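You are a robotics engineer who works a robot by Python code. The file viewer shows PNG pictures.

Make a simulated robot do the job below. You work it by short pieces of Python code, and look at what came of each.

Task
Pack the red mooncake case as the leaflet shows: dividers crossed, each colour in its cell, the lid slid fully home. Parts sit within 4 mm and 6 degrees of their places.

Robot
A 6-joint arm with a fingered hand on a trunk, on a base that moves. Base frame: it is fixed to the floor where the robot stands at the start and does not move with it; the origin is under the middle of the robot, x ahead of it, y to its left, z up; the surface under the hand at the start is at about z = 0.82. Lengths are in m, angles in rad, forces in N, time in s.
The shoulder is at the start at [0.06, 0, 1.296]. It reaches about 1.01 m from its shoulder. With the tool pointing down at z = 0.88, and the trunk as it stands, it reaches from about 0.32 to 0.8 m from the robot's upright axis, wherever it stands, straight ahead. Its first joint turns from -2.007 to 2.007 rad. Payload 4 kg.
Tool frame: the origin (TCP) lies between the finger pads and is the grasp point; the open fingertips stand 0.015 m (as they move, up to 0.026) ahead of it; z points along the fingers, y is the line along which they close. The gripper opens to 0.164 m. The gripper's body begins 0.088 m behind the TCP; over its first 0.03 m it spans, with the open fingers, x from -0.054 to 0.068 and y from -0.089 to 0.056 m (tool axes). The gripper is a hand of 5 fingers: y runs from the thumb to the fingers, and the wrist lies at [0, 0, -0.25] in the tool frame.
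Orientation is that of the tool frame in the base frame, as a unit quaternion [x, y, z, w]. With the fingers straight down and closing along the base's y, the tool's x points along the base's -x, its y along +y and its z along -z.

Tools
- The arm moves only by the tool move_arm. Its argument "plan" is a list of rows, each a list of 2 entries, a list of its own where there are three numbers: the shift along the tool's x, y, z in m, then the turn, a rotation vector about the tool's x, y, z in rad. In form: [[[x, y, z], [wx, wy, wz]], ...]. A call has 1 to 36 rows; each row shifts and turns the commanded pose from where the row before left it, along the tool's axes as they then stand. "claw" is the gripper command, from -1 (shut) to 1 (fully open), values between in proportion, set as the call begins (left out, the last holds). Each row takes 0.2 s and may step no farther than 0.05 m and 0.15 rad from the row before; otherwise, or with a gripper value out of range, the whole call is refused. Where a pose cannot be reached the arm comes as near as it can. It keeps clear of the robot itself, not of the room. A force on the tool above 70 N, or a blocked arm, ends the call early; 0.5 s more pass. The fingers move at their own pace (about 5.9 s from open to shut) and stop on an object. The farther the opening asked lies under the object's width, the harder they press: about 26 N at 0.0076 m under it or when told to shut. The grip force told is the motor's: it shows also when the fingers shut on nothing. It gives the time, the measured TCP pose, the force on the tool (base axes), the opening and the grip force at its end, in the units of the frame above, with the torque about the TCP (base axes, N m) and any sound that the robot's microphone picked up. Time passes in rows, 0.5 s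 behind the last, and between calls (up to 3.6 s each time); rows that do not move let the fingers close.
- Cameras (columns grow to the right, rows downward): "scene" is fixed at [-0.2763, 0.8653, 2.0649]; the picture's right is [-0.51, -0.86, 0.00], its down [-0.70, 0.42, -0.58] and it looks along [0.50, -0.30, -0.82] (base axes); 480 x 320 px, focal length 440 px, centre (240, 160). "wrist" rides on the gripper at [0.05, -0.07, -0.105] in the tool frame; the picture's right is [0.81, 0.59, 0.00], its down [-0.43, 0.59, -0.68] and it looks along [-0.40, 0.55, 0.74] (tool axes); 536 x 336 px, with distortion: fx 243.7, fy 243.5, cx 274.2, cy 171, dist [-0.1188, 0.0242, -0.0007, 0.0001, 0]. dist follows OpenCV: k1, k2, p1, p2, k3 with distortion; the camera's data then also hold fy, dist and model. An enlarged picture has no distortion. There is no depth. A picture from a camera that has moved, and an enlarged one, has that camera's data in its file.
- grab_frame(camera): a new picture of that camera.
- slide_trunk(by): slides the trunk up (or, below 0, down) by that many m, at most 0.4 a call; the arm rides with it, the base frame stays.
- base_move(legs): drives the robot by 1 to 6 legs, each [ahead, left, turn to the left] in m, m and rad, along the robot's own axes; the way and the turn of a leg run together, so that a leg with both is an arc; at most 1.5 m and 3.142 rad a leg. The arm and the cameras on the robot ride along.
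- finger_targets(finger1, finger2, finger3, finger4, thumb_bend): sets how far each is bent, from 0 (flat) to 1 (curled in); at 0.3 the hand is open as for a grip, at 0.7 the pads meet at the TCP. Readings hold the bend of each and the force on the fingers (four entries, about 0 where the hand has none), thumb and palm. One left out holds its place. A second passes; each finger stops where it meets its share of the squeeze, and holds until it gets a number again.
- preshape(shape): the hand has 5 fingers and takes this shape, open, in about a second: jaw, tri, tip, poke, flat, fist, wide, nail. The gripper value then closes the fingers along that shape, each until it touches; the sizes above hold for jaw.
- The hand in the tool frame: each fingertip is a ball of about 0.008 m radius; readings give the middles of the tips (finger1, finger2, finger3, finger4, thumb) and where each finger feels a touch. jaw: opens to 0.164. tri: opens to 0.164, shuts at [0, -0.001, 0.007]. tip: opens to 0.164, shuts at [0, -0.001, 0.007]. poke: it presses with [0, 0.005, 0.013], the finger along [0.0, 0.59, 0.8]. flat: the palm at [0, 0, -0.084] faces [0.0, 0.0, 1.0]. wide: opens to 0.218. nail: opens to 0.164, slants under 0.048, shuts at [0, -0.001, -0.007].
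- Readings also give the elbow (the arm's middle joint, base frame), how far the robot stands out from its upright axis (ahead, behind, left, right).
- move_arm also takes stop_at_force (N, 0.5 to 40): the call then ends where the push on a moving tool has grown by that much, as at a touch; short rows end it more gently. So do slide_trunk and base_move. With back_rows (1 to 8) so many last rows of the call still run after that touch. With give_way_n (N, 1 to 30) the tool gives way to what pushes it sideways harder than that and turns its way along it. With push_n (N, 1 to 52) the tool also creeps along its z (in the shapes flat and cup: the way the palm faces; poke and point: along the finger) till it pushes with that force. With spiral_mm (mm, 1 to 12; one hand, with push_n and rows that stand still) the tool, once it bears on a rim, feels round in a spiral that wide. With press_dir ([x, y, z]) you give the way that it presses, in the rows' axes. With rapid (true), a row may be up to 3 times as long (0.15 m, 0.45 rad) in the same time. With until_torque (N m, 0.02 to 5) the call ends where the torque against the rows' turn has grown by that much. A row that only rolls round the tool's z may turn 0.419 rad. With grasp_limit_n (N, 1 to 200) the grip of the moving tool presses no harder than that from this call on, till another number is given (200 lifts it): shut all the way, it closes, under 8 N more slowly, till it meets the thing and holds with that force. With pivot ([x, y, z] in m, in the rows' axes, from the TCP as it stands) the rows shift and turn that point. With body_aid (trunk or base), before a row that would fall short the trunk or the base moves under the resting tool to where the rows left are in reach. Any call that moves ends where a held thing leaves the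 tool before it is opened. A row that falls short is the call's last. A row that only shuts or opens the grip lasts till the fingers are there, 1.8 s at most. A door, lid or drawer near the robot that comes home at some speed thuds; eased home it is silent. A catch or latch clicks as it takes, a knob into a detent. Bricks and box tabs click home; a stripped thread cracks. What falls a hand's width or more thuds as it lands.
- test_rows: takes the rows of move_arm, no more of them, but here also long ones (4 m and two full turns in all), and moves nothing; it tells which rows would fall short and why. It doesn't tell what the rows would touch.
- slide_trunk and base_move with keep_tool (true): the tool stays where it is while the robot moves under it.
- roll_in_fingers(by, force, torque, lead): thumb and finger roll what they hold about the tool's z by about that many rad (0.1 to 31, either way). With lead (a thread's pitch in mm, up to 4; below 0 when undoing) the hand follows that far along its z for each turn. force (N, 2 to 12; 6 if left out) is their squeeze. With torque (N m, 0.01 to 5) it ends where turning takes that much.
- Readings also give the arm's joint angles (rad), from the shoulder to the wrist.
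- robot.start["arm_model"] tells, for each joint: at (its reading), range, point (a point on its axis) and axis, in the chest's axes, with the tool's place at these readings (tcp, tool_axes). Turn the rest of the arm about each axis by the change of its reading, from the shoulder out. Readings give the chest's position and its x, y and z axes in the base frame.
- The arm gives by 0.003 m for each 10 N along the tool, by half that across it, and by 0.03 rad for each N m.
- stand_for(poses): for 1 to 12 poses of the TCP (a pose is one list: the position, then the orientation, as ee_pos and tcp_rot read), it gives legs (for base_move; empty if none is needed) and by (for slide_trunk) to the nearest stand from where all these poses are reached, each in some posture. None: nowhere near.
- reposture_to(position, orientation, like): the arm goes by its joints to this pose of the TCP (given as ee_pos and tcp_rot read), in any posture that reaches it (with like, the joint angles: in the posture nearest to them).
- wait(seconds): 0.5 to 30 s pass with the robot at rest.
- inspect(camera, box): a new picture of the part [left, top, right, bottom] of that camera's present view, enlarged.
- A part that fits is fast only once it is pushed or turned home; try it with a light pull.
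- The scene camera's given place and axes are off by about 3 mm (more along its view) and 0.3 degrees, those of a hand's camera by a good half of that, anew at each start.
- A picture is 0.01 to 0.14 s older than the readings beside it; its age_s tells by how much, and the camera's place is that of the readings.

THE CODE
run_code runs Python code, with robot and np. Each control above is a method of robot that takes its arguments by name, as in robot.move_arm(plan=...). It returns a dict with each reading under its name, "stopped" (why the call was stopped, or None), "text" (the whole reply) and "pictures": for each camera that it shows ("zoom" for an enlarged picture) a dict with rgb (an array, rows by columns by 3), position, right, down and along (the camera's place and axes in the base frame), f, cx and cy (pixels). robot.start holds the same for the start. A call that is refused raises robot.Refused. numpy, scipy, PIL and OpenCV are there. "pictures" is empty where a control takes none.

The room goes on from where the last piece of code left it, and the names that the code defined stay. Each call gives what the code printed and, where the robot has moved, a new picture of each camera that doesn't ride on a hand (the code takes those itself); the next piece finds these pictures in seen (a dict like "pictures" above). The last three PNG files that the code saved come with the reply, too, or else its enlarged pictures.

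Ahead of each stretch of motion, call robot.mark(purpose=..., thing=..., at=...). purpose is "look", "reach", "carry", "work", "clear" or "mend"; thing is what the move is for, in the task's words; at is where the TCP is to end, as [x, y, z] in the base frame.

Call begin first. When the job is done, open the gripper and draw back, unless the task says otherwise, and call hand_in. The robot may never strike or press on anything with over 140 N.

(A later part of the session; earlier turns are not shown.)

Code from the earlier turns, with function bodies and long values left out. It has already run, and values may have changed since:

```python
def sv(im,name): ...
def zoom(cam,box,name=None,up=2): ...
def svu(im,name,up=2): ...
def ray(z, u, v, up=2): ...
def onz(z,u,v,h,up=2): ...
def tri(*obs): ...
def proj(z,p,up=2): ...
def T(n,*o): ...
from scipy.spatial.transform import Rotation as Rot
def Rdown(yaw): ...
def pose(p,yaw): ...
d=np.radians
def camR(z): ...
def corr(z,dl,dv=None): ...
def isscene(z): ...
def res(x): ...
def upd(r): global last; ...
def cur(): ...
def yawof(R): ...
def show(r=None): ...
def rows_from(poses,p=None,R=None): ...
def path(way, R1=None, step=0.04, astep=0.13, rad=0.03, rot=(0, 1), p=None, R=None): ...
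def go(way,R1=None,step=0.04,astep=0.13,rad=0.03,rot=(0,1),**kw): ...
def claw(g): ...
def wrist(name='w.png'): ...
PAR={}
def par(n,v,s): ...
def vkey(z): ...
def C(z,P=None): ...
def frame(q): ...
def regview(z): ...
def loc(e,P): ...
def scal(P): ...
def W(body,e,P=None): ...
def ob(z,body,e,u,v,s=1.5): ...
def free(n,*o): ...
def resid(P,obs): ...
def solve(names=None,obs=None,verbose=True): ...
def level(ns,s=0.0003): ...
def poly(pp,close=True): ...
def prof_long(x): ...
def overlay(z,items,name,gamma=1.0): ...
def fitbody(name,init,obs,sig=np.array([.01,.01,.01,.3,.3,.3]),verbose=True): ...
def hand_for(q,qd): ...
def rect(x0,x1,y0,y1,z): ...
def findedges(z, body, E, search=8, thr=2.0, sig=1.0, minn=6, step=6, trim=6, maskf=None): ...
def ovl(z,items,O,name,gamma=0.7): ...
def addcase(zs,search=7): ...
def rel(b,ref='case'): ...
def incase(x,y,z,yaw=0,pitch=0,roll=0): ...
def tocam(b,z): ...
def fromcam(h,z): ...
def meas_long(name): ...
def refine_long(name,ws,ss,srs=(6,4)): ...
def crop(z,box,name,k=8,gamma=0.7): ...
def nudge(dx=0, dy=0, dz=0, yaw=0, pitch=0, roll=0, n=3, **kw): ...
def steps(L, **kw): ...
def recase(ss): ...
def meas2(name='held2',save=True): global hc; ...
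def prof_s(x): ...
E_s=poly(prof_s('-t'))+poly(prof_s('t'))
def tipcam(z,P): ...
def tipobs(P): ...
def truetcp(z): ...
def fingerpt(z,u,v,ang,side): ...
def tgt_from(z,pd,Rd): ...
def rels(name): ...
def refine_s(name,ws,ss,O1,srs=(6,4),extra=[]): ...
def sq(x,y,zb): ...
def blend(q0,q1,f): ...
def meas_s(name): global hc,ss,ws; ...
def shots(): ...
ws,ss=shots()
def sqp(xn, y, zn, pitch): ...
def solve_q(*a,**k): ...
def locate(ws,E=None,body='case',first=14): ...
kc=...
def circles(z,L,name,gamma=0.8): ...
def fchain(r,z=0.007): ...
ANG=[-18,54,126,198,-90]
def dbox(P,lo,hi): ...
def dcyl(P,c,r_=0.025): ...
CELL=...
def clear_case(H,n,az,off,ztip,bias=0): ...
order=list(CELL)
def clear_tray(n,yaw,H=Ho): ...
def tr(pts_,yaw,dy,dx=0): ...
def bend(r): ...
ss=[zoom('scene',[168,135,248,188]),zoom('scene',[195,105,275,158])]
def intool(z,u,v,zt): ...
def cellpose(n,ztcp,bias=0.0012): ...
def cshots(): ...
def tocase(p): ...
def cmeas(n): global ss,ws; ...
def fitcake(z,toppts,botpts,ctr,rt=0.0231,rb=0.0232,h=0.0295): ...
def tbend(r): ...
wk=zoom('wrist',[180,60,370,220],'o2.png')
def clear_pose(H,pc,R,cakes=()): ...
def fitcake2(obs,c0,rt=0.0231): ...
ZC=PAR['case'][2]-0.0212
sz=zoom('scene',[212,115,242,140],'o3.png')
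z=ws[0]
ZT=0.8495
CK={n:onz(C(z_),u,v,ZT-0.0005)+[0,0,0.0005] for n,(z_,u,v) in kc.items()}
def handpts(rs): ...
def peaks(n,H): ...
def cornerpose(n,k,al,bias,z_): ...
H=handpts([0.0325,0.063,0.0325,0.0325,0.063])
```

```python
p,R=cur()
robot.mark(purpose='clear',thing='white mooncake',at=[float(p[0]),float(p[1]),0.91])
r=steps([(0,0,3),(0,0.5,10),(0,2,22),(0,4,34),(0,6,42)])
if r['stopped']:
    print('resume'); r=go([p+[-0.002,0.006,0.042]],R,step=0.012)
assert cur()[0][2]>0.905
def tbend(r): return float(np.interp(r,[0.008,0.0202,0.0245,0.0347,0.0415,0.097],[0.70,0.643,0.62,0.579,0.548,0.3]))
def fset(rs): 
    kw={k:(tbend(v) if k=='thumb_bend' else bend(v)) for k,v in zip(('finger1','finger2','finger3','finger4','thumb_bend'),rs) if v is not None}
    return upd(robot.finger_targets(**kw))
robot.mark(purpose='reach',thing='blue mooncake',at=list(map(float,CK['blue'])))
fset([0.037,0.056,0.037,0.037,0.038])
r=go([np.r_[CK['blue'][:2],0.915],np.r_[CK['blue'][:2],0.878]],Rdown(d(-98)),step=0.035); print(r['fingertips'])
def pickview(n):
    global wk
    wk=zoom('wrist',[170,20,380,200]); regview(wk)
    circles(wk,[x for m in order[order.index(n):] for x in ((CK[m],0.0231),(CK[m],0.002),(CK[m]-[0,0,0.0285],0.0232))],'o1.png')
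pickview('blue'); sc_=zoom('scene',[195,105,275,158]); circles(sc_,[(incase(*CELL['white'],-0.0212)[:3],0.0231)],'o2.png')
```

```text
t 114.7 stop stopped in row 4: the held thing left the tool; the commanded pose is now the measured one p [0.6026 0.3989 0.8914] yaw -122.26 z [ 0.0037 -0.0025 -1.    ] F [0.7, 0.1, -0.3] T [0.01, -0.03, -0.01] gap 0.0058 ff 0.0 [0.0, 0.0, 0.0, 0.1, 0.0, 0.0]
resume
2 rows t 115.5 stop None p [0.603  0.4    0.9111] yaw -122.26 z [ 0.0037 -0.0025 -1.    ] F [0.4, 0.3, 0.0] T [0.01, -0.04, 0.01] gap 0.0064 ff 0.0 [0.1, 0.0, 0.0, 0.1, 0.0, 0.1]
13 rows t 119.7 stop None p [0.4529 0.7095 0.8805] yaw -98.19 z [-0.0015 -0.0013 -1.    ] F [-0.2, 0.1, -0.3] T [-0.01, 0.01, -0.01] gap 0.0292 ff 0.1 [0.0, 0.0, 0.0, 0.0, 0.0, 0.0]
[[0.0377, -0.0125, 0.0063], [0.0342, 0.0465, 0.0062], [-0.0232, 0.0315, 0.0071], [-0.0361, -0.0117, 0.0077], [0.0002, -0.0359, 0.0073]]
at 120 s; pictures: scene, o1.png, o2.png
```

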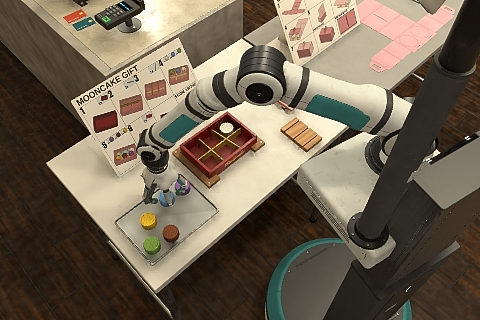

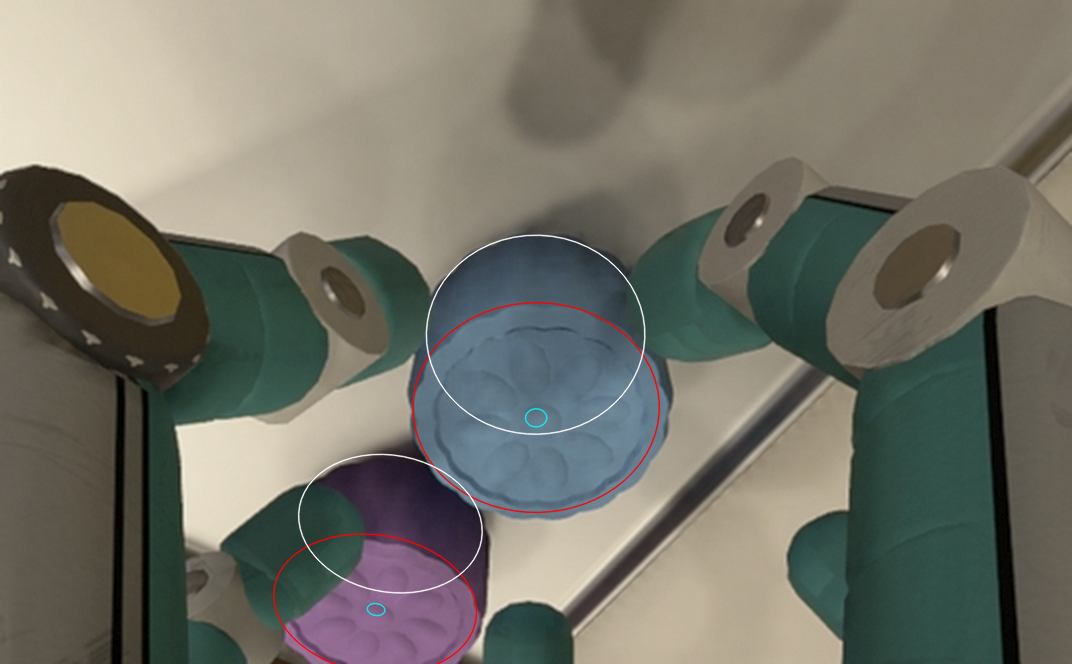

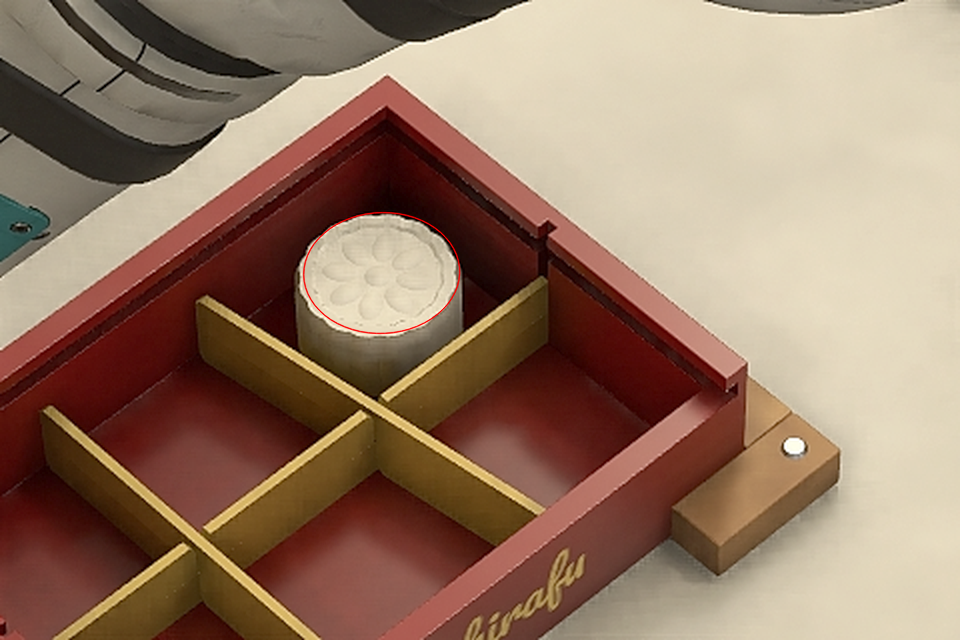

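```python
def descend(n,uv,yaw):
    g=onz(C(wk),*uv,ZT)+[0,0,0.0012]; print('cake',g-CK[n])
    pd,Rd=tgt_from(wk,g,Rdown(d(yaw)))
    return go([pd+[0,0,0.016],pd],Rd,step=0.011)
r=descend('blue',(540,422),-98); assert not r['stopped'] and max(r['finger forces'])<0.5
r=fset([0.0285,None,0.0285,0.0285,None]); show(); print(r['fingertips'])
wk=zoom('wrist',[180,60,370,220],'o2.png')
```

```text
cake [ 0.0013 -0.0001  0.0012]
6 rows t 121.3 stop None p [0.4589 0.7084 0.8505] yaw -97.70 z [-0.0015 -0.0013 -1.    ] F [-0.5, 1.0, 0.3] T [0.01, -0.03, 0.0] gap 0.0292 ff 0.0 [0.1, 0.0, 0.0, 0.1, 0.0, 0.1]
t 122.6 stop None p [0.4589 0.7084 0.8507] yaw -97.70 z [-0.0015 -0.0013 -1.    ] F [-0.5, 0.0, 0.9] T [-0.04, -0.01, 0.0] gap 0.0253 ff 3.5 [2.9, 0.0, 0.9, 2.7, 0.1, 0.0]
    touch: [[0.0235, -0.0091, 0.0065], -, [-0.0131, 0.0198, 0.0075], [-0.0238, -0.0078, 0.0073], -]
[[0.0303, -0.0089, 0.0068], [0.0342, 0.0465, 0.0062], [-0.0171, 0.0236, 0.0055], [-0.0286, -0.0093, 0.0062], [0.0002, -0.0359, 0.0073]]
at 123 s; pictures: scene, o2.png
```

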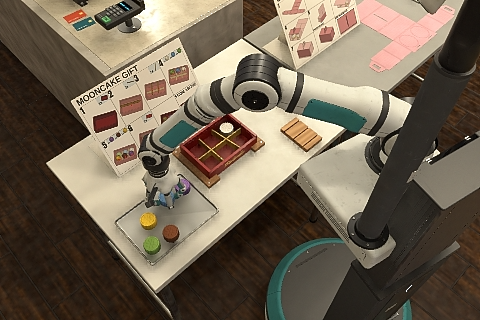

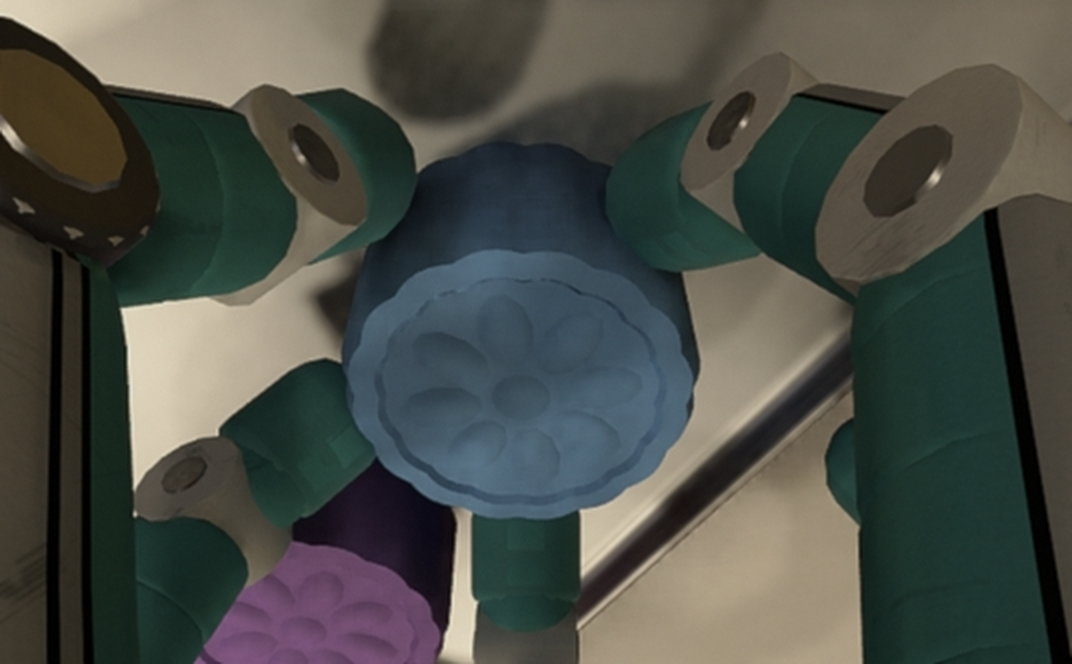

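```python
def place_pose(pc,Rc_):
    o,Rc=frame(PAR['case']); return o+Rc@np.array(pc),Rc@Rc_
pd,Rd=place_pose([.0346,0,-0.0055],Rdown(d(-126)))
robot.mark(purpose='carry',thing='blue mooncake',at=list(map(float,pd)))
r=steps([(0,0,0.5),(0,0,3),(0,0,8),(0,0,14)]); print(r['fingertips'])
wk=zoom('wrist',[180,60,370,220],'o2.png')
```

```text
t 123.9 stop None p [0.4589 0.7066 0.8663] yaw -97.70 z [-0.0015 -0.0013 -1.    ] F [0.1, -1.0, 0.0] T [0.01, 0.02, -0.01] gap 0.0253 ff 4.2 [3.8, 0.0, 1.5, 3.2, 0.1, 0.0]
    touch: [[0.0244, -0.0095, 0.0076], -, [-0.0125, 0.0178, 0.0071], [-0.0217, -0.0078, 0.0067], -]
[[0.0301, -0.0102, 0.0078], [0.0342, 0.0465, 0.0062], [-0.0175, 0.0216, 0.0069], [-0.0278, -0.0096, 0.0073], [0.0002, -0.0359, 0.0073]]
at 124 s; pictures: scene, o2.png
```

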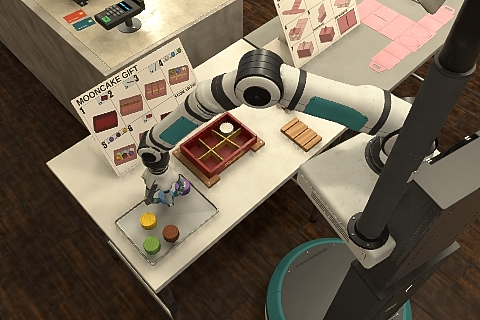

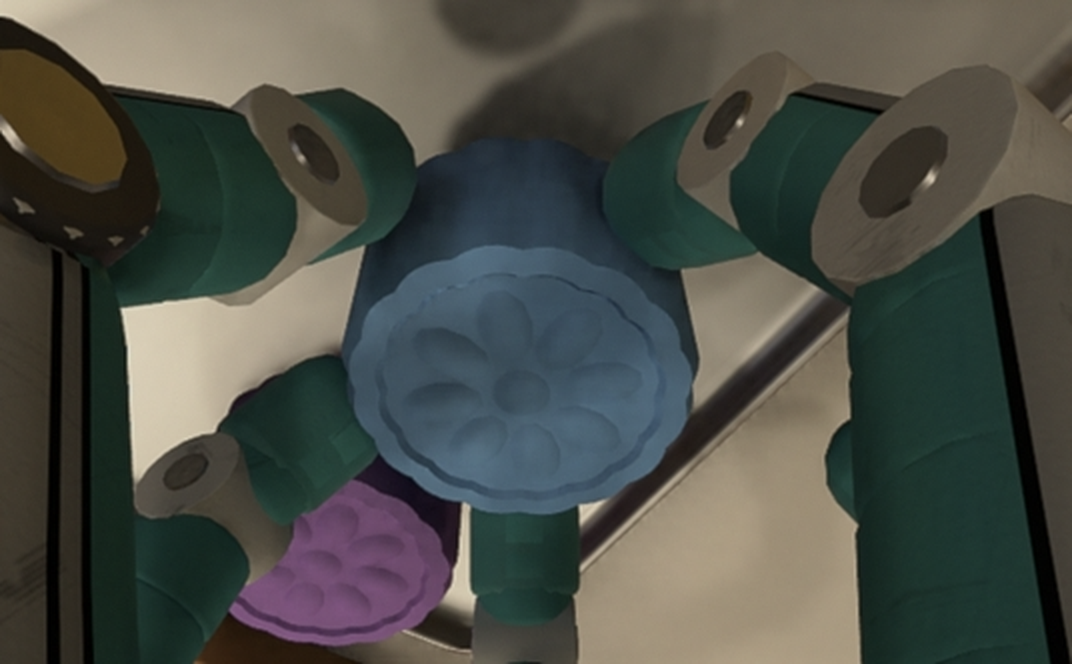

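```python
p,R=cur(); pd,Rd=place_pose([.0346,0.001,0.016],Rdown(d(-126)))
r=go([np.r_[p[:2],0.935],np.r_[pd[:2],0.935],pd],Rd,step=0.028,rad=0.025,rot=(0.15,0.8)); print(r['fingertips'])
cmeas('blue')
```

```text
16 rows t 127.4 stop None p [0.5801 0.4739 0.8879] yaw -112.84 z [-0.0005  0.0044 -1.    ] F [-0.8, -0.4, -1.1] T [-0.02, 0.01, 0.0] gap 0.0253 ff 4.2 [3.8, 0.1, 1.6, 3.1, 0.0, 0.1]
    touch: [[0.0243, -0.009, 0.0078], -, [-0.0132, 0.0186, 0.007], [-0.0221, -0.0085, 0.0067], -]
[[0.0301, -0.0102, 0.0078], [0.0342, 0.0465, 0.0062], [-0.0175, 0.0216, 0.0069], [-0.0278, -0.0096, 0.0073], [0.0002, -0.0359, 0.0073]]
chi2 4.581378457498731 691
chi2 4.659213012716981 697
case in case0 mm [-0.55 -0.99  0.  ] deg [-0.02  0.   -0.  ]
chi2 29.206131854715192 947
view [ 0.0003 -0.0005  0.     -0.0006 -0.0007 -0.0015] 17
tcp in case [33.   3.  10.7] read [33.1  3.3 13.1] cell (0.0346, 0) yaw -35.7842447975959 [-0.0007  0.0043 -1.    ]
at 127 s; pictures: scene, o1.png, o2.png, o3.png
```

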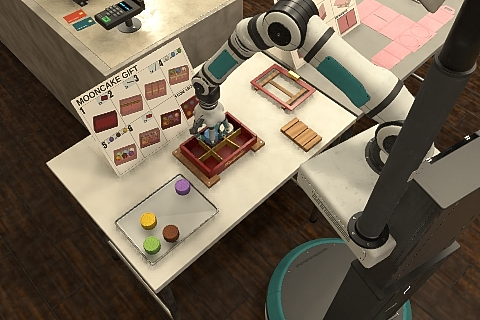

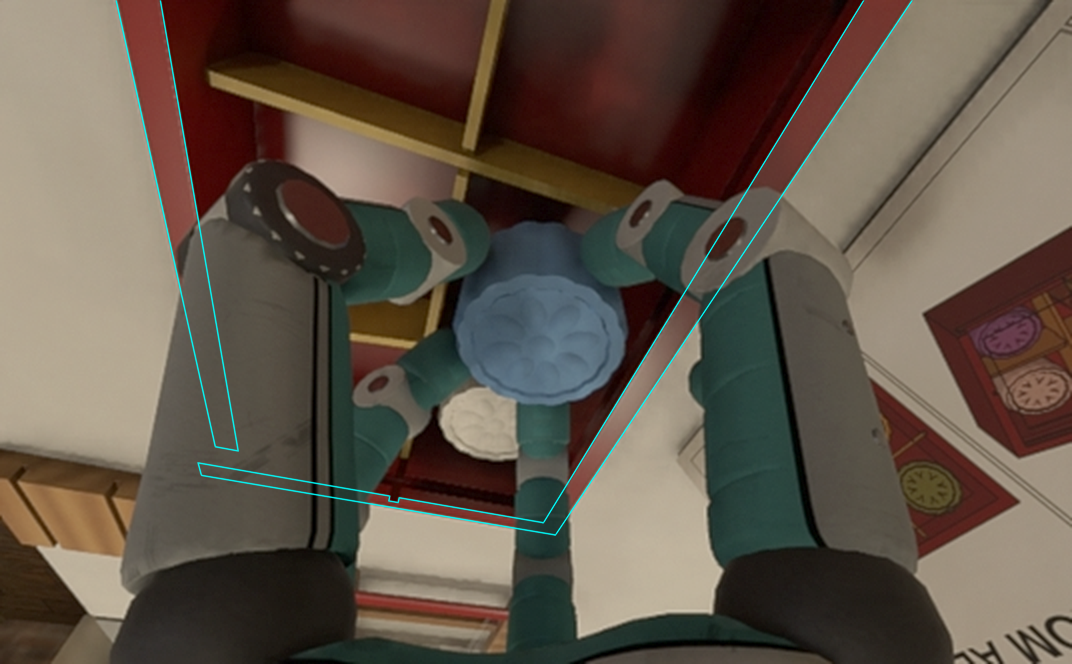

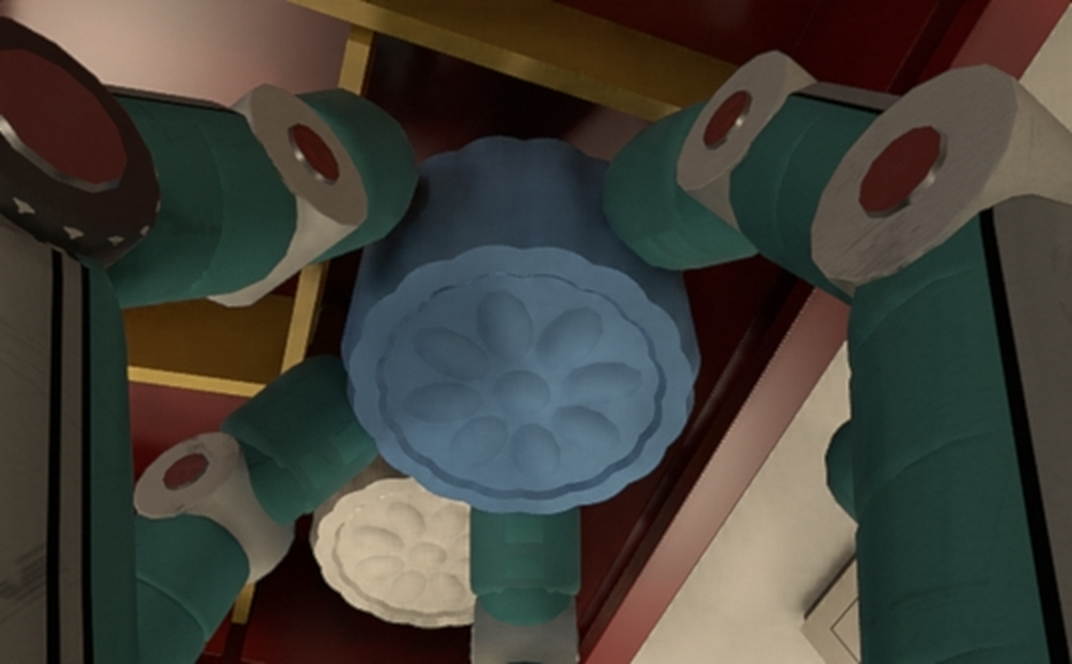

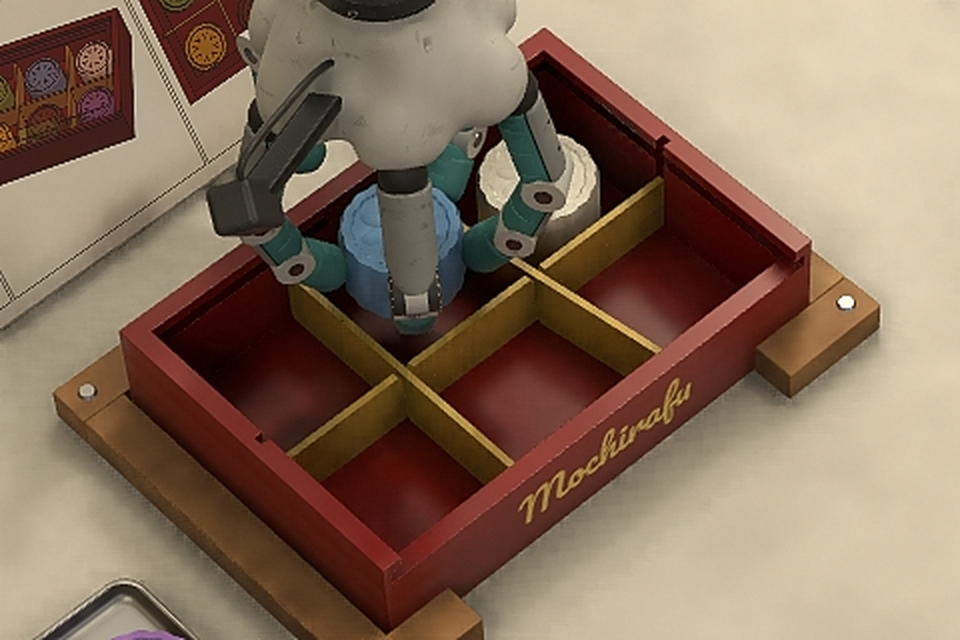

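```python
ct,cn=fitcake(ws[0],[(349,380),(520,245),(692,385),(525,513),(400,285),(645,285),(655,462),(400,470)],[(520,137),(455,152),(590,155)],(521,387),rt=0.0236,rb=0.0238,h=0.0285)
def cake_now():
    pt,Rt=truetcp(ws[0]); return tocase(pt+Rt@ct),tocase(pt+Rt@(ct+cn*0.0285))
print(cake_now())
c0=cake_now()[1]; z0=tocase(truetcp(ws[0])[0])[2]
dx=34.6-c0[0]; dy=-7.5-c0[1]; dz=-3-z0
robot.mark(purpose='mend',thing='second short divider',at=list(map(float,incase(.0346,-.008,-.003)[:3])))
r=steps([(dx*.3,-0.5,dz*.2),(dx*.7,-1,dz*.55),(dx,dy*.25,dz*.85),(dx,dy*.45,dz),(dx,dy*.65,dz),(dx,dy*.82,dz),(dx,dy*.94,dz),(dx,dy,dz)],stop_at_force=3)
cmeas('blue'); print(cake_now())
def divyaw(n,y,zs,init=0):
    par(n,sq(0,y,-49.7)+[0,0,0,d(init),0,0],np.array([3e-4,3e-4,1e-5,.2,.003,1e-5]))
    for k in (8,4,3):
        O=[]
        for z in zs: O+=findedges(z,n,[('(t,S,0)','(t,-S,0)')],k,minn=8)
        if O: solve_q([n],O,False)
    print(n,'yaw',np.degrees(PAR[n][3]-PAR['case'][3])+90,tocase(PAR[n][:3]),sum(len(o[3]) for o in O)); return O
O=divyaw('d2',-34.1,[ss[1]]); ovl(ss[1],[('d2',E_s)],O,'o3.png')
```

```text
top [ 0.  -0.8  1.1] axis [-0.0005 -0.0068  1.    ] tilt 0.4 7.662869290711441
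(array([32.4,  3.5,  9.6]), array([ 32.3,   3.7, -18.9]))
t 129.2 stop None p [0.5861 0.4632 0.8738] yaw -112.84 z [-0.0005  0.0044 -1.    ] F [0.6, 0.2, -1.0] T [0.0, 0.01, 0.04] gap 0.0253 ff 4.1 [3.8, 0.0, 1.6, 3.2, 0.0, 0.0]
    touch: [[0.0238, -0.0088, 0.008], -, [-0.0126, 0.0183, 0.0076], [-0.0221, -0.0078, 0.0068], -]
chi2 5.27623537985897 686
chi2 5.659414442768446 695
case in case0 mm [-0.55 -0.99  0.  ] deg [-0.02  0.   -0.  ]
chi2 38.55738564573369 960
view [-0.0005 -0.0006 -0.0005 -0.0003  0.0005 -0.0019] 17
tcp in case [35.7 -7.5 -1.9] read [36.6 -8.5 -1. ] cell (0.0346, 0) yaw -35.83192881739731 [-0.0004  0.0035 -1.    ]
(array([35.1, -7.1, -3. ]), array([ 34.9,  -6.8, -31.5]))
d2 yaw 1.3819583479972124 [  0.  -34.6 -22.1] 16
at 129 s; pictures: scene, o1.png, o2.png, o3.png
```

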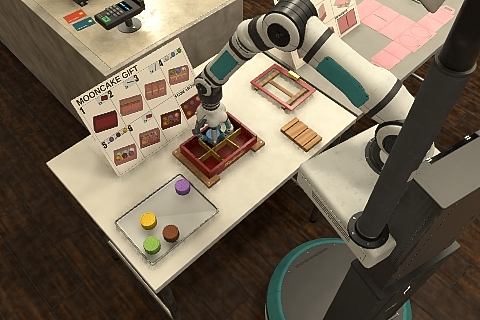

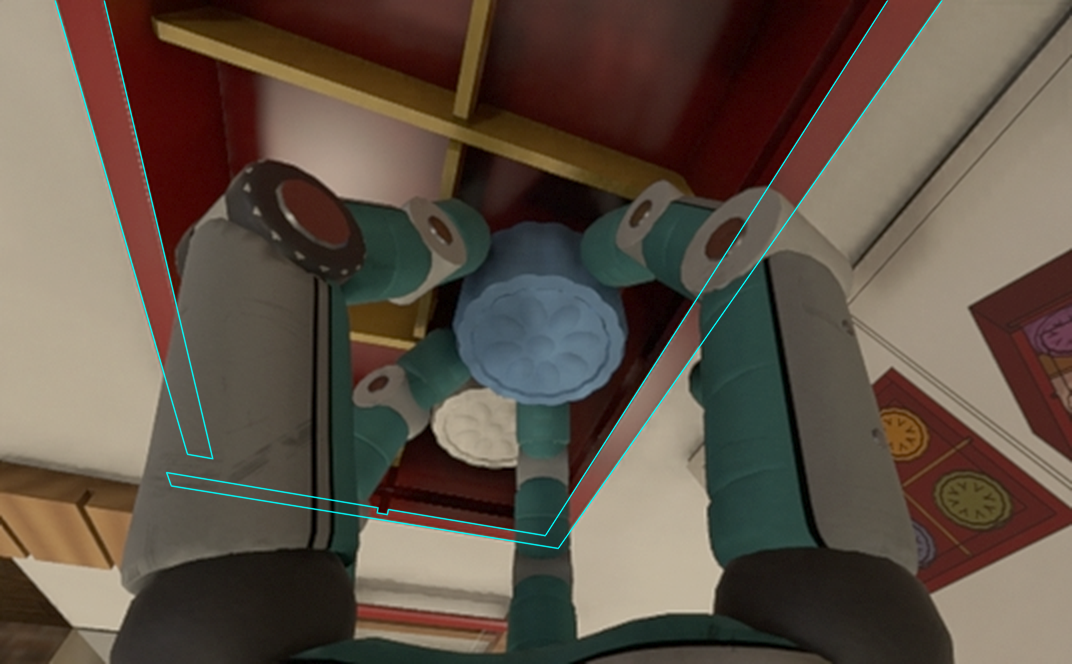

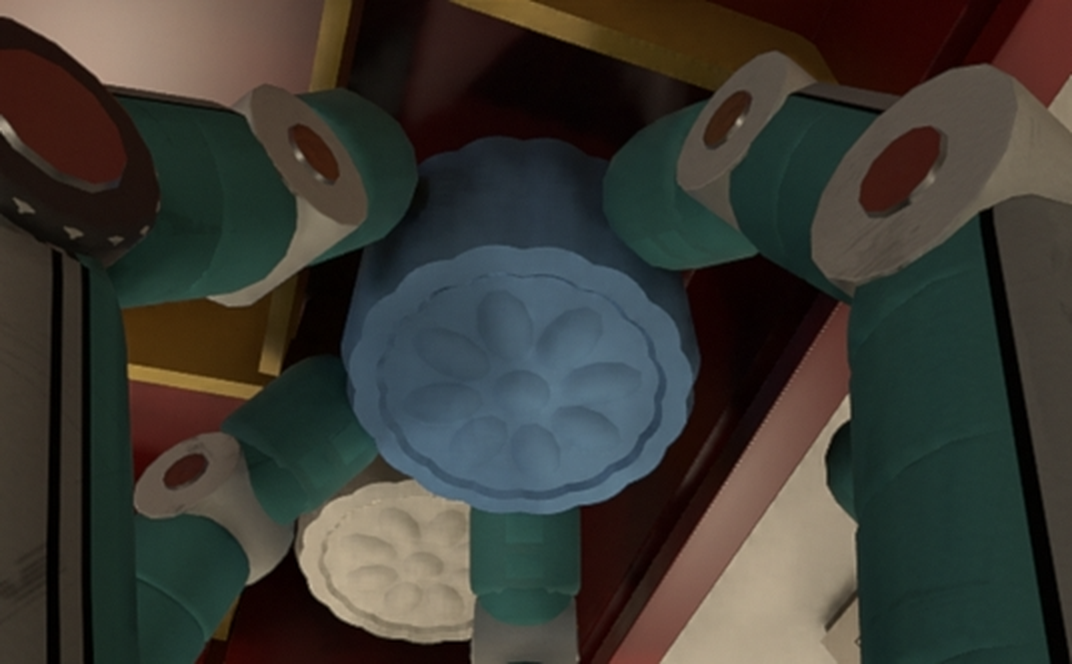

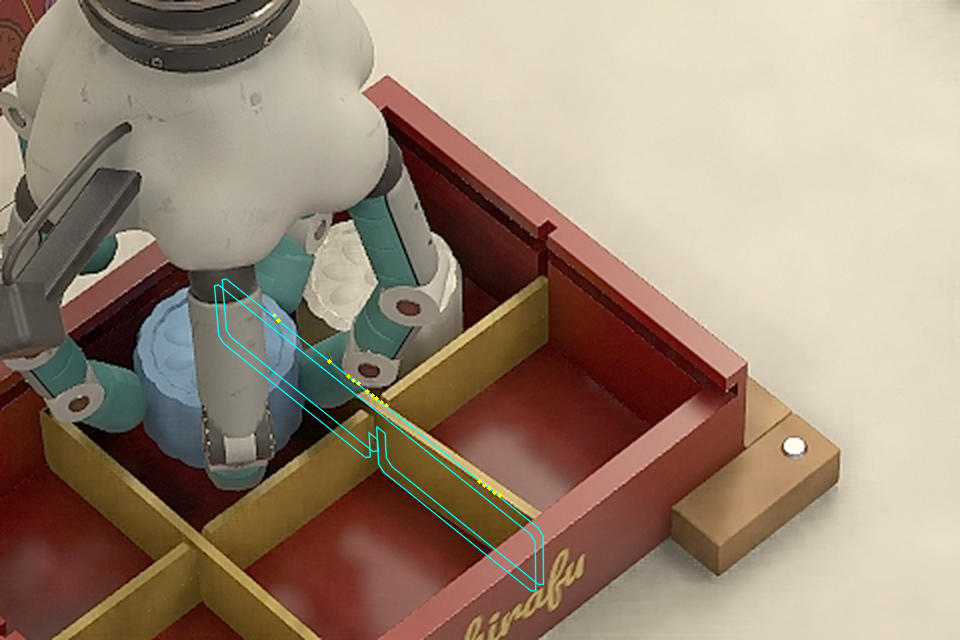

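```python
O=divyaw('d2',-34.1,[ss[1]],init=4); ovl(ss[1],[('d2',E_s)],O,'o3.png')
ZD=PAR['case'][2]-0.0221
A,B=tocase(onz(C(ws[0]),130,372,ZD)),tocase(onz(C(ws[0]),250,391,ZD)); print(A,B,np.degrees(np.arctan2(*(B-A)[1::-1])))
O=divyaw('d1',34.9,[ss[0]])
```

```text
d2 yaw 4.8297233876807155 [  0.3 -31.9 -22.1] 37
[-21.5 -37.  -22.1] [ -2.7 -35.  -22.1] 6.0724564072077
d1 yaw 0.0413272627759369 [ -0.   35.  -22.1] 61
at 129 s; pictures: o3.png
```

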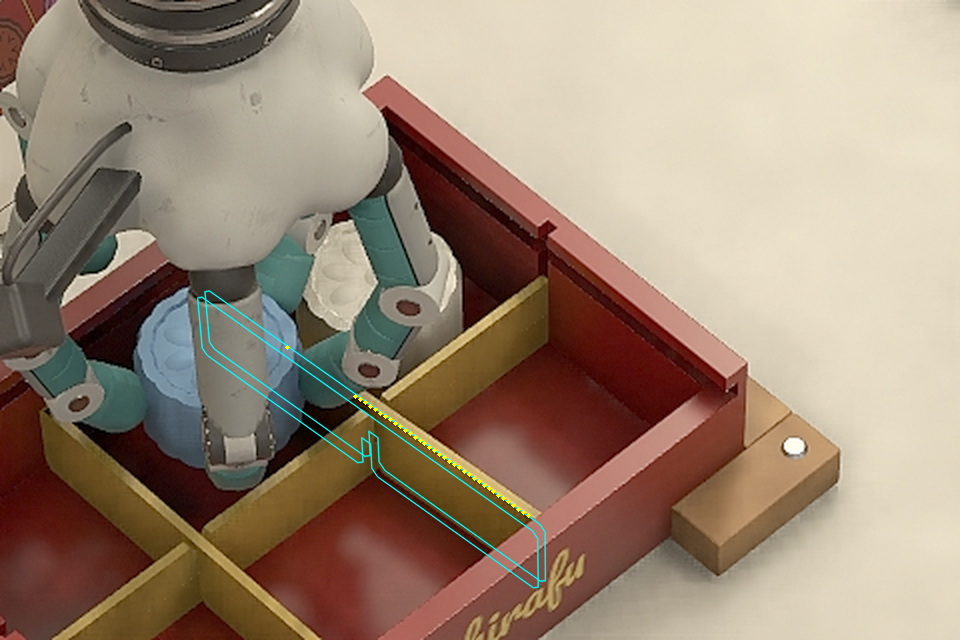

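```python
r=steps([(0,-0.8,-0.3),(0,-2.0,-0.6),(0,-2.9,-0.8)],stop_at_force=3)
cmeas('blue'); print(cake_now())
def divyaw(n,y,zs,init=0):
    par(n,sq(0,y,-49.7)+[0,0,0,d(init),0,0],np.array([3e-4,3e-4,1e-5,.2,.003,1e-5]))
    for k in (4,3,3):
        O=[]
        for z in zs: O+=findedges(z,n,[('(t,S,0)','(t,-S,0)'),('(-t,S,0)','(-t,-S,0)')],k,minn=8)
        if O: solve_q([n],O,False)
    print(n,'yaw',np.degrees(PAR[n][3]-PAR['case'][3])+90,tocase(PAR[n][:3]),sum(len(o[3]) for o in O)); return O
O=divyaw('d2',-34.8,[ss[1],ws[0]]); ovl(ss[1],[('d2',E_s)],O,'o3.png')
```

```text
t 130.4 stop None p [0.586  0.4619 0.8735] yaw -112.84 z [-0.0005  0.0044 -1.    ] F [-0.3, -0.9, -1.2] T [0.01, 0.02, 0.03] gap 0.0253 ff 4.2 [3.9, 0.0, 1.5, 3.3, 0.0, 0.0]
    touch: [[0.0243, -0.0094, 0.0083], -, [-0.013, 0.0187, 0.0069], [-0.0211, -0.0076, 0.0065], -]
chi2 5.050159123004736 687
chi2 4.931643553468504 696
case in case0 mm [-0.55 -0.99  0.  ] deg [-0.02  0.   -0.  ]
chi2 24.99400056633568 954
view [-0.0001  0.0003  0.0003  0.0006  0.0007  0.0003] 17
tcp in case [ 35.4 -10.1  -2.9] read [36.2 -9.7 -1.3] cell (0.0346, 0) yaw -35.78399670270423 [ 0.001   0.0059 -1.    ]
(array([34.8, -9.7, -4. ]), array([ 34.7,  -9.4, -32.5]))
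d2 yaw 1.9431507684253688 [  0.  -35.3 -22.1] 121
at 130 s; pictures: scene, o1.png, o2.png, o3.png
```

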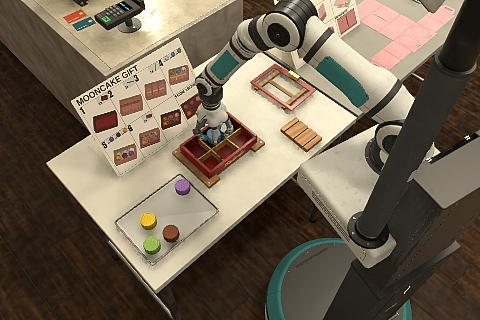

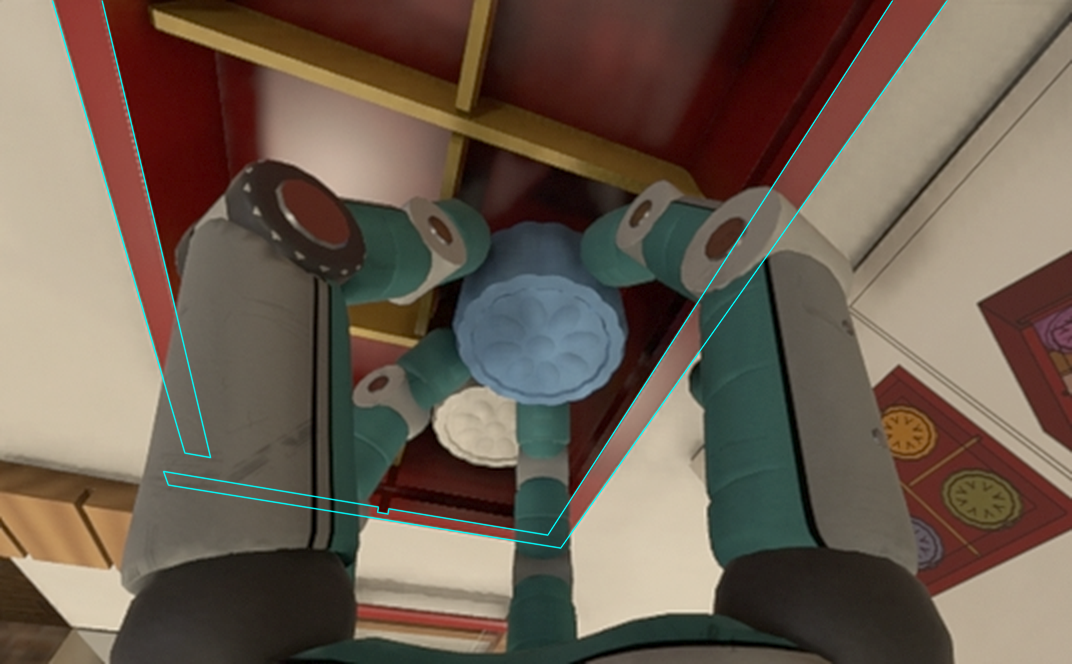

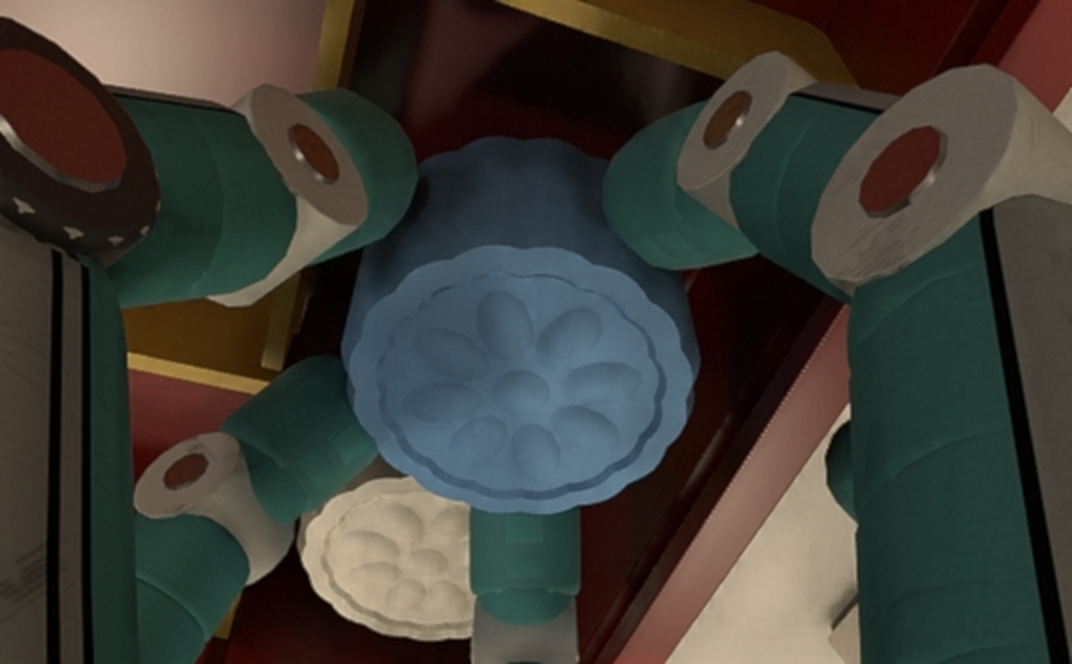

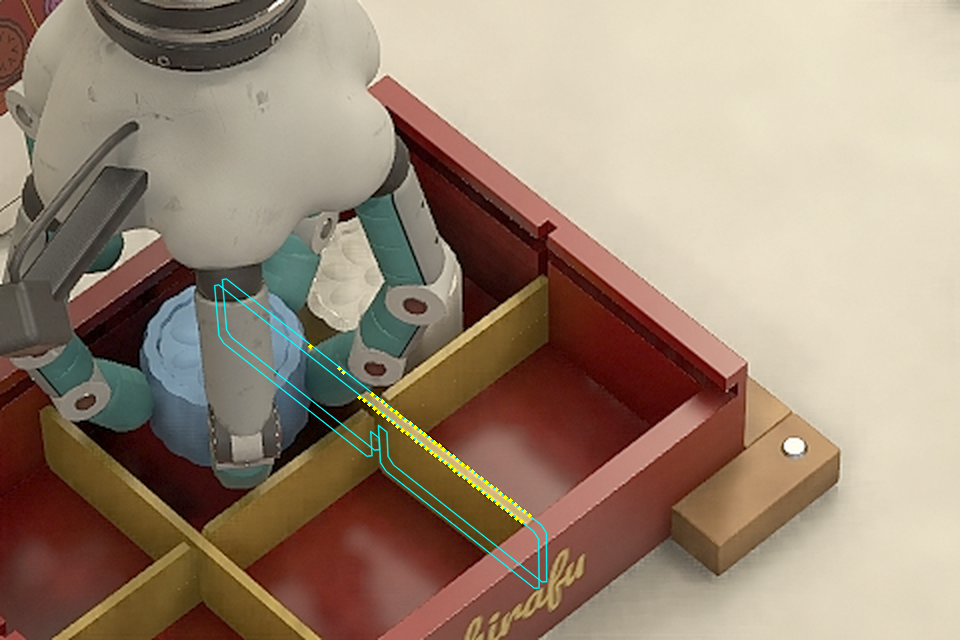

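```python
c0=cake_now()[1]; z0=tocase(truetcp(ws[0])[0])[2]
dx=34.6-c0[0]; dy=-0.5-c0[1]; dz=-5.0-z0
robot.mark(purpose='carry',thing='blue mooncake',at=list(map(float,incase(.0346,0,-.005)[:3])))
r=steps([(0,-0.6,0),(0,-1.0,0),(0,-1.0,0),(0,dy*.15,0),(dx*.5,dy*.5,dz*.3),(dx,dy*.85,dz*.7),(dx,dy,dz)],stop_at_force=3)
cmeas('blue'); print(cake_now())
O=divyaw('d2',-35.2,[ss[1],ws[0]])
```

```text
t 132.2 stop None p [0.5845 0.4693 0.8713] yaw -112.84 z [-0.0005  0.0044 -1.    ] F [-0.6, -0.2, -0.9] T [0.0, -0.01, 0.0] gap 0.0253 ff 4.1 [3.8, 0.1, 1.5, 3.2, 0.0, 0.0]
    touch: [[0.0237, -0.0097, 0.0078], -, [-0.0123, 0.0183, 0.0073], [-0.0215, -0.008, 0.0068], -]
chi2 5.0234201560459475 678
chi2 5.356777847012381 687
case in case0 mm [-0.54 -0.99  0.  ] deg [-0.02  0.   -0.  ]
chi2 28.289616068049856 968
view [-0.0004 -0.0005 -0.0001 -0.0008  0.0002 -0.0003] 18
tcp in case [35.8 -1.6 -4.9] read [36.4 -2.2 -3.5] cell (0.0346, 0) yaw -35.855187185771626 [ 0.0001  0.0032 -1.    ]
(array([35.2, -1.1, -6. ]), array([ 35.1,  -0.9, -34.5]))
d2 yaw 0.07853543875445723 [ -0.  -35.  -22.1] 91
at 132 s; pictures: scene, o1.png, o2.png, o3.png
```

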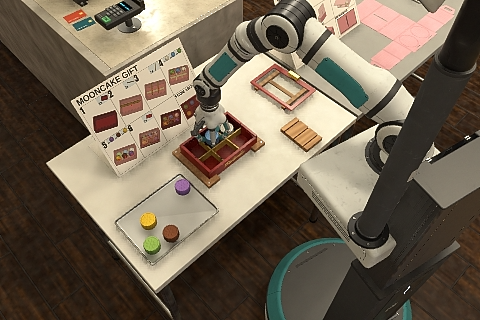

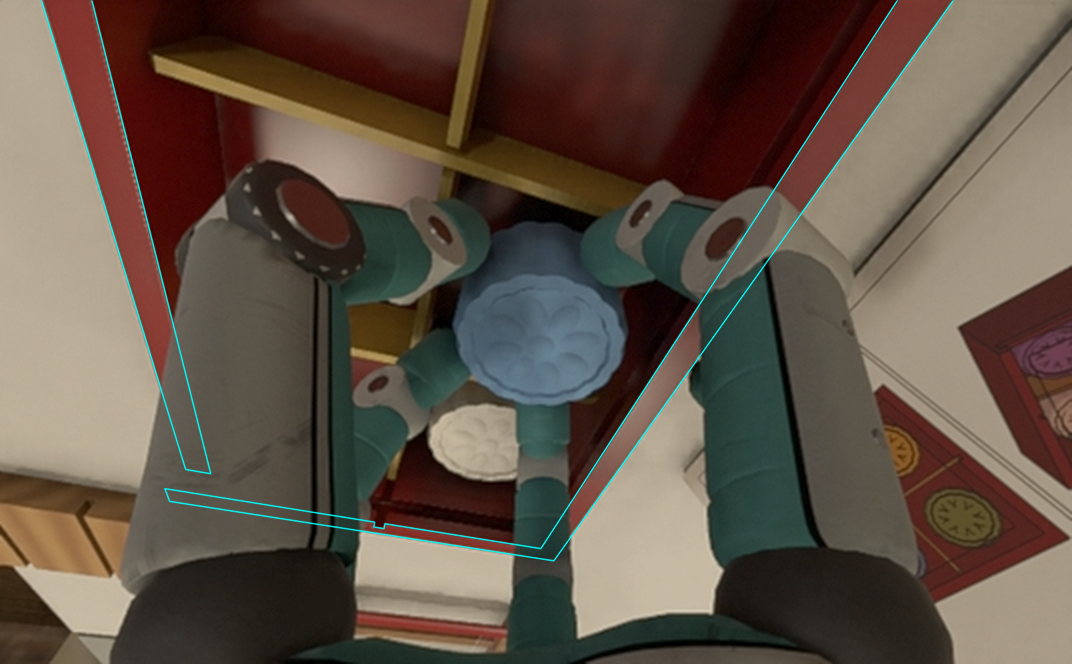

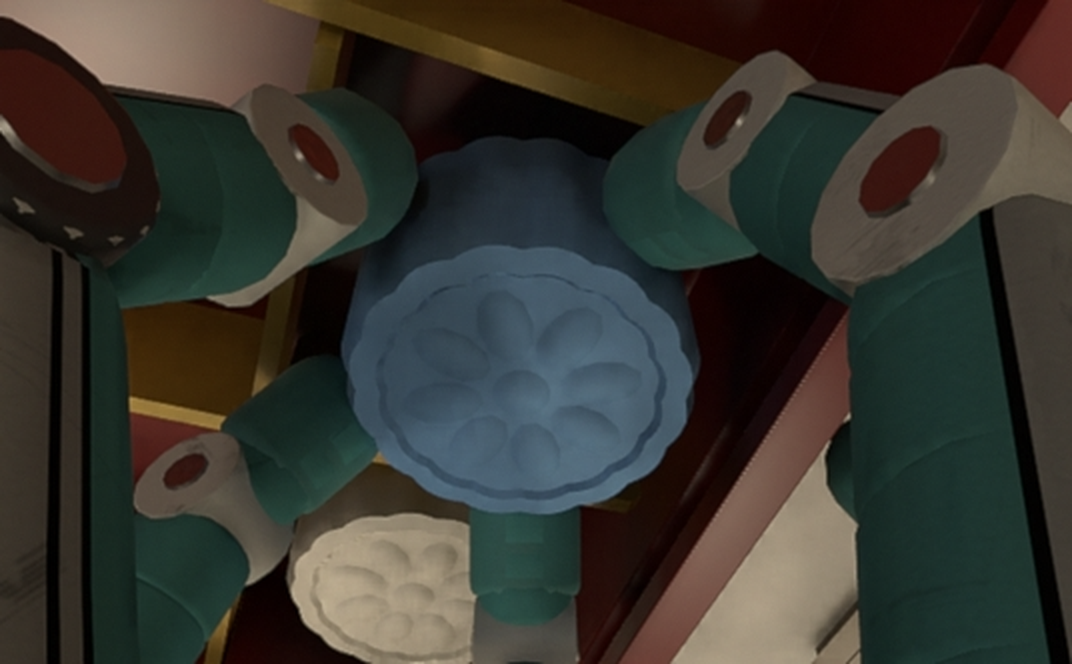

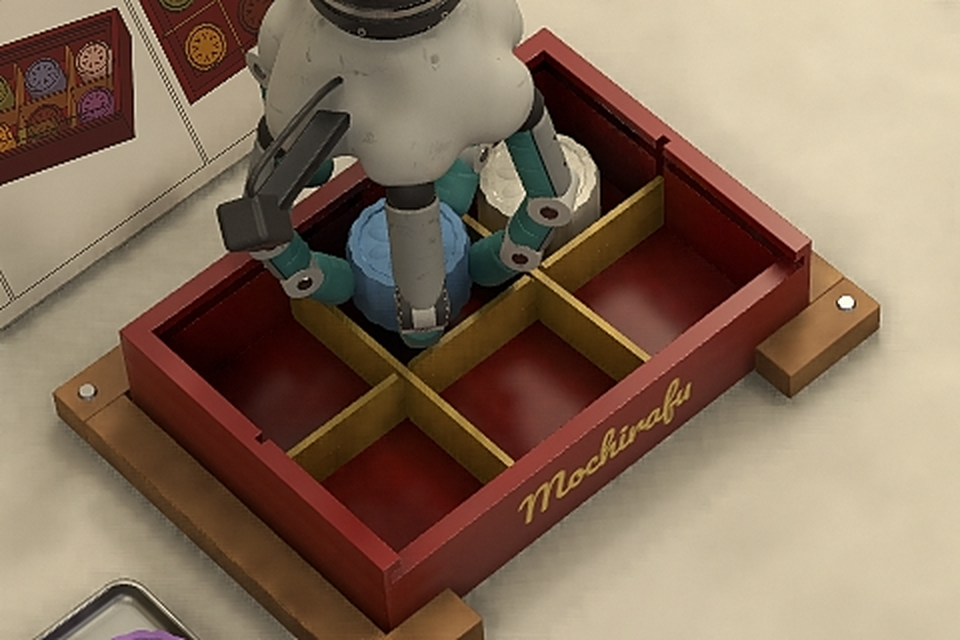

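```python
r=fset([None,None,0.0278,None,None]); show(); print(r['fingertips'])
wk=zoom('wrist',[180,60,370,220],'o2.png')
```

```text
t 133.1 stop None p [0.5845 0.4693 0.8714] yaw -112.84 z [-0.0005  0.0044 -1.    ] F [-0.4, -0.6, -1.2] T [-0.03, 0.0, 0.0] gap 0.0249 ff 4.0 [3.8, 0.1, 1.7, 2.6, 0.0, 0.1]
    touch: [[0.0237, -0.0091, 0.0083], -, [-0.0124, 0.0183, 0.0066], [-0.023, -0.0082, 0.0071], -]
[[0.0301, -0.0102, 0.0078], [0.0342, 0.0465, 0.0062], [-0.0175, 0.024, 0.0066], [-0.0297, -0.0095, 0.0072], [0.0002, -0.0359, 0.0073]]
at 133 s; pictures: scene, o2.png
```

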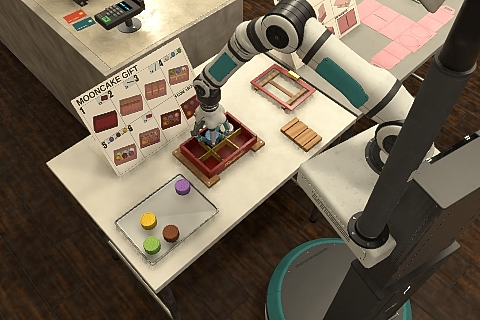

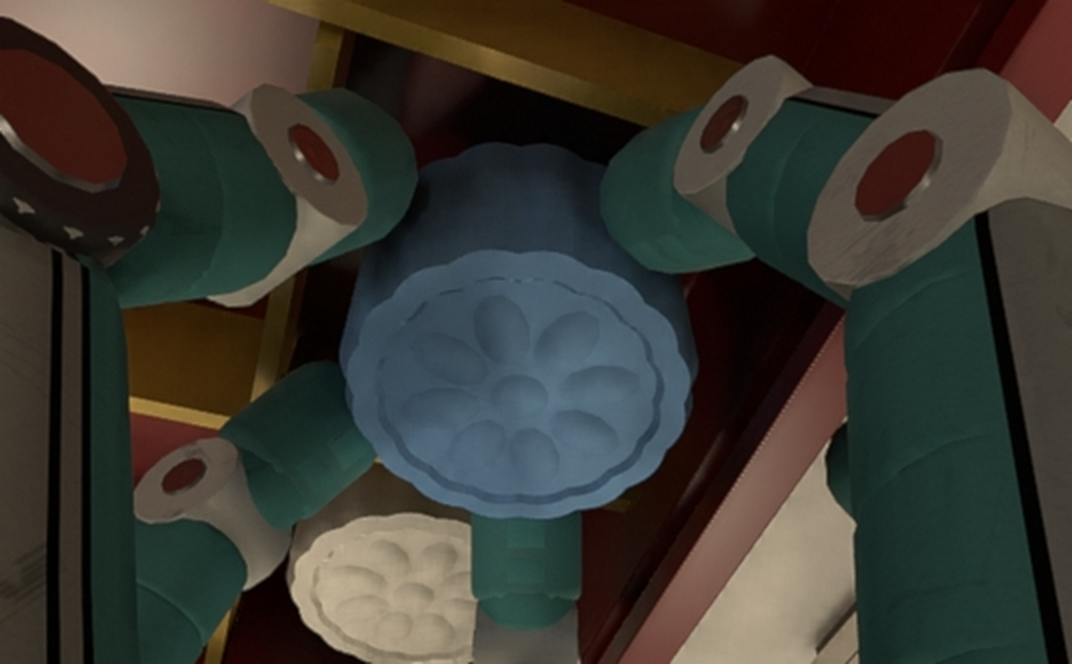

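```python
p,R=cur()
robot.mark(purpose='clear',thing='blue mooncake',at=[float(p[0]),float(p[1]),0.912])
r=fset([0.036,None,0.036,0.036,None]); show(); print(r['fingertips'])
cmeas('blue'); circles(ws[0],[(incase(*CELL['blue'],-0.0212)[:3],0.0236)],'o2.png')
```

```text
t 134.1 stop None p [0.5845 0.4693 0.8716] yaw -112.84 z [-0.0005  0.0044 -1.    ] F [0.1, 0.1, 0.9] T [0.0, -0.01, -0.02] gap 0.0282 ff 0.1 [0.1, 0.0, 0.0, 0.1, 0.1, 0.1]
[[0.0354, -0.0109, 0.0065], [0.0342, 0.0465, 0.0062], [-0.0213, 0.0288, 0.0076], [-0.0344, -0.0108, 0.0068], [0.0002, -0.0359, 0.0073]]
chi2 4.980847248928313 679
chi2 5.033219850574465 685
case in case0 mm [-0.55 -0.98  0.  ] deg [-0.03  0.   -0.  ]
chi2 28.9122877783966 985
view [-0.0004 -0.0005 -0.0001 -0.0006 -0.0001 -0.0004] 18
tcp in case [35.9 -1.6 -4.6] read [36.4 -2.2 -3.2] cell (0.0346, 0) yaw -35.85935597660338 [ 0.0005  0.0035 -1.    ]
at 134 s; pictures: scene, o1.png, o3.png, o2.png
```

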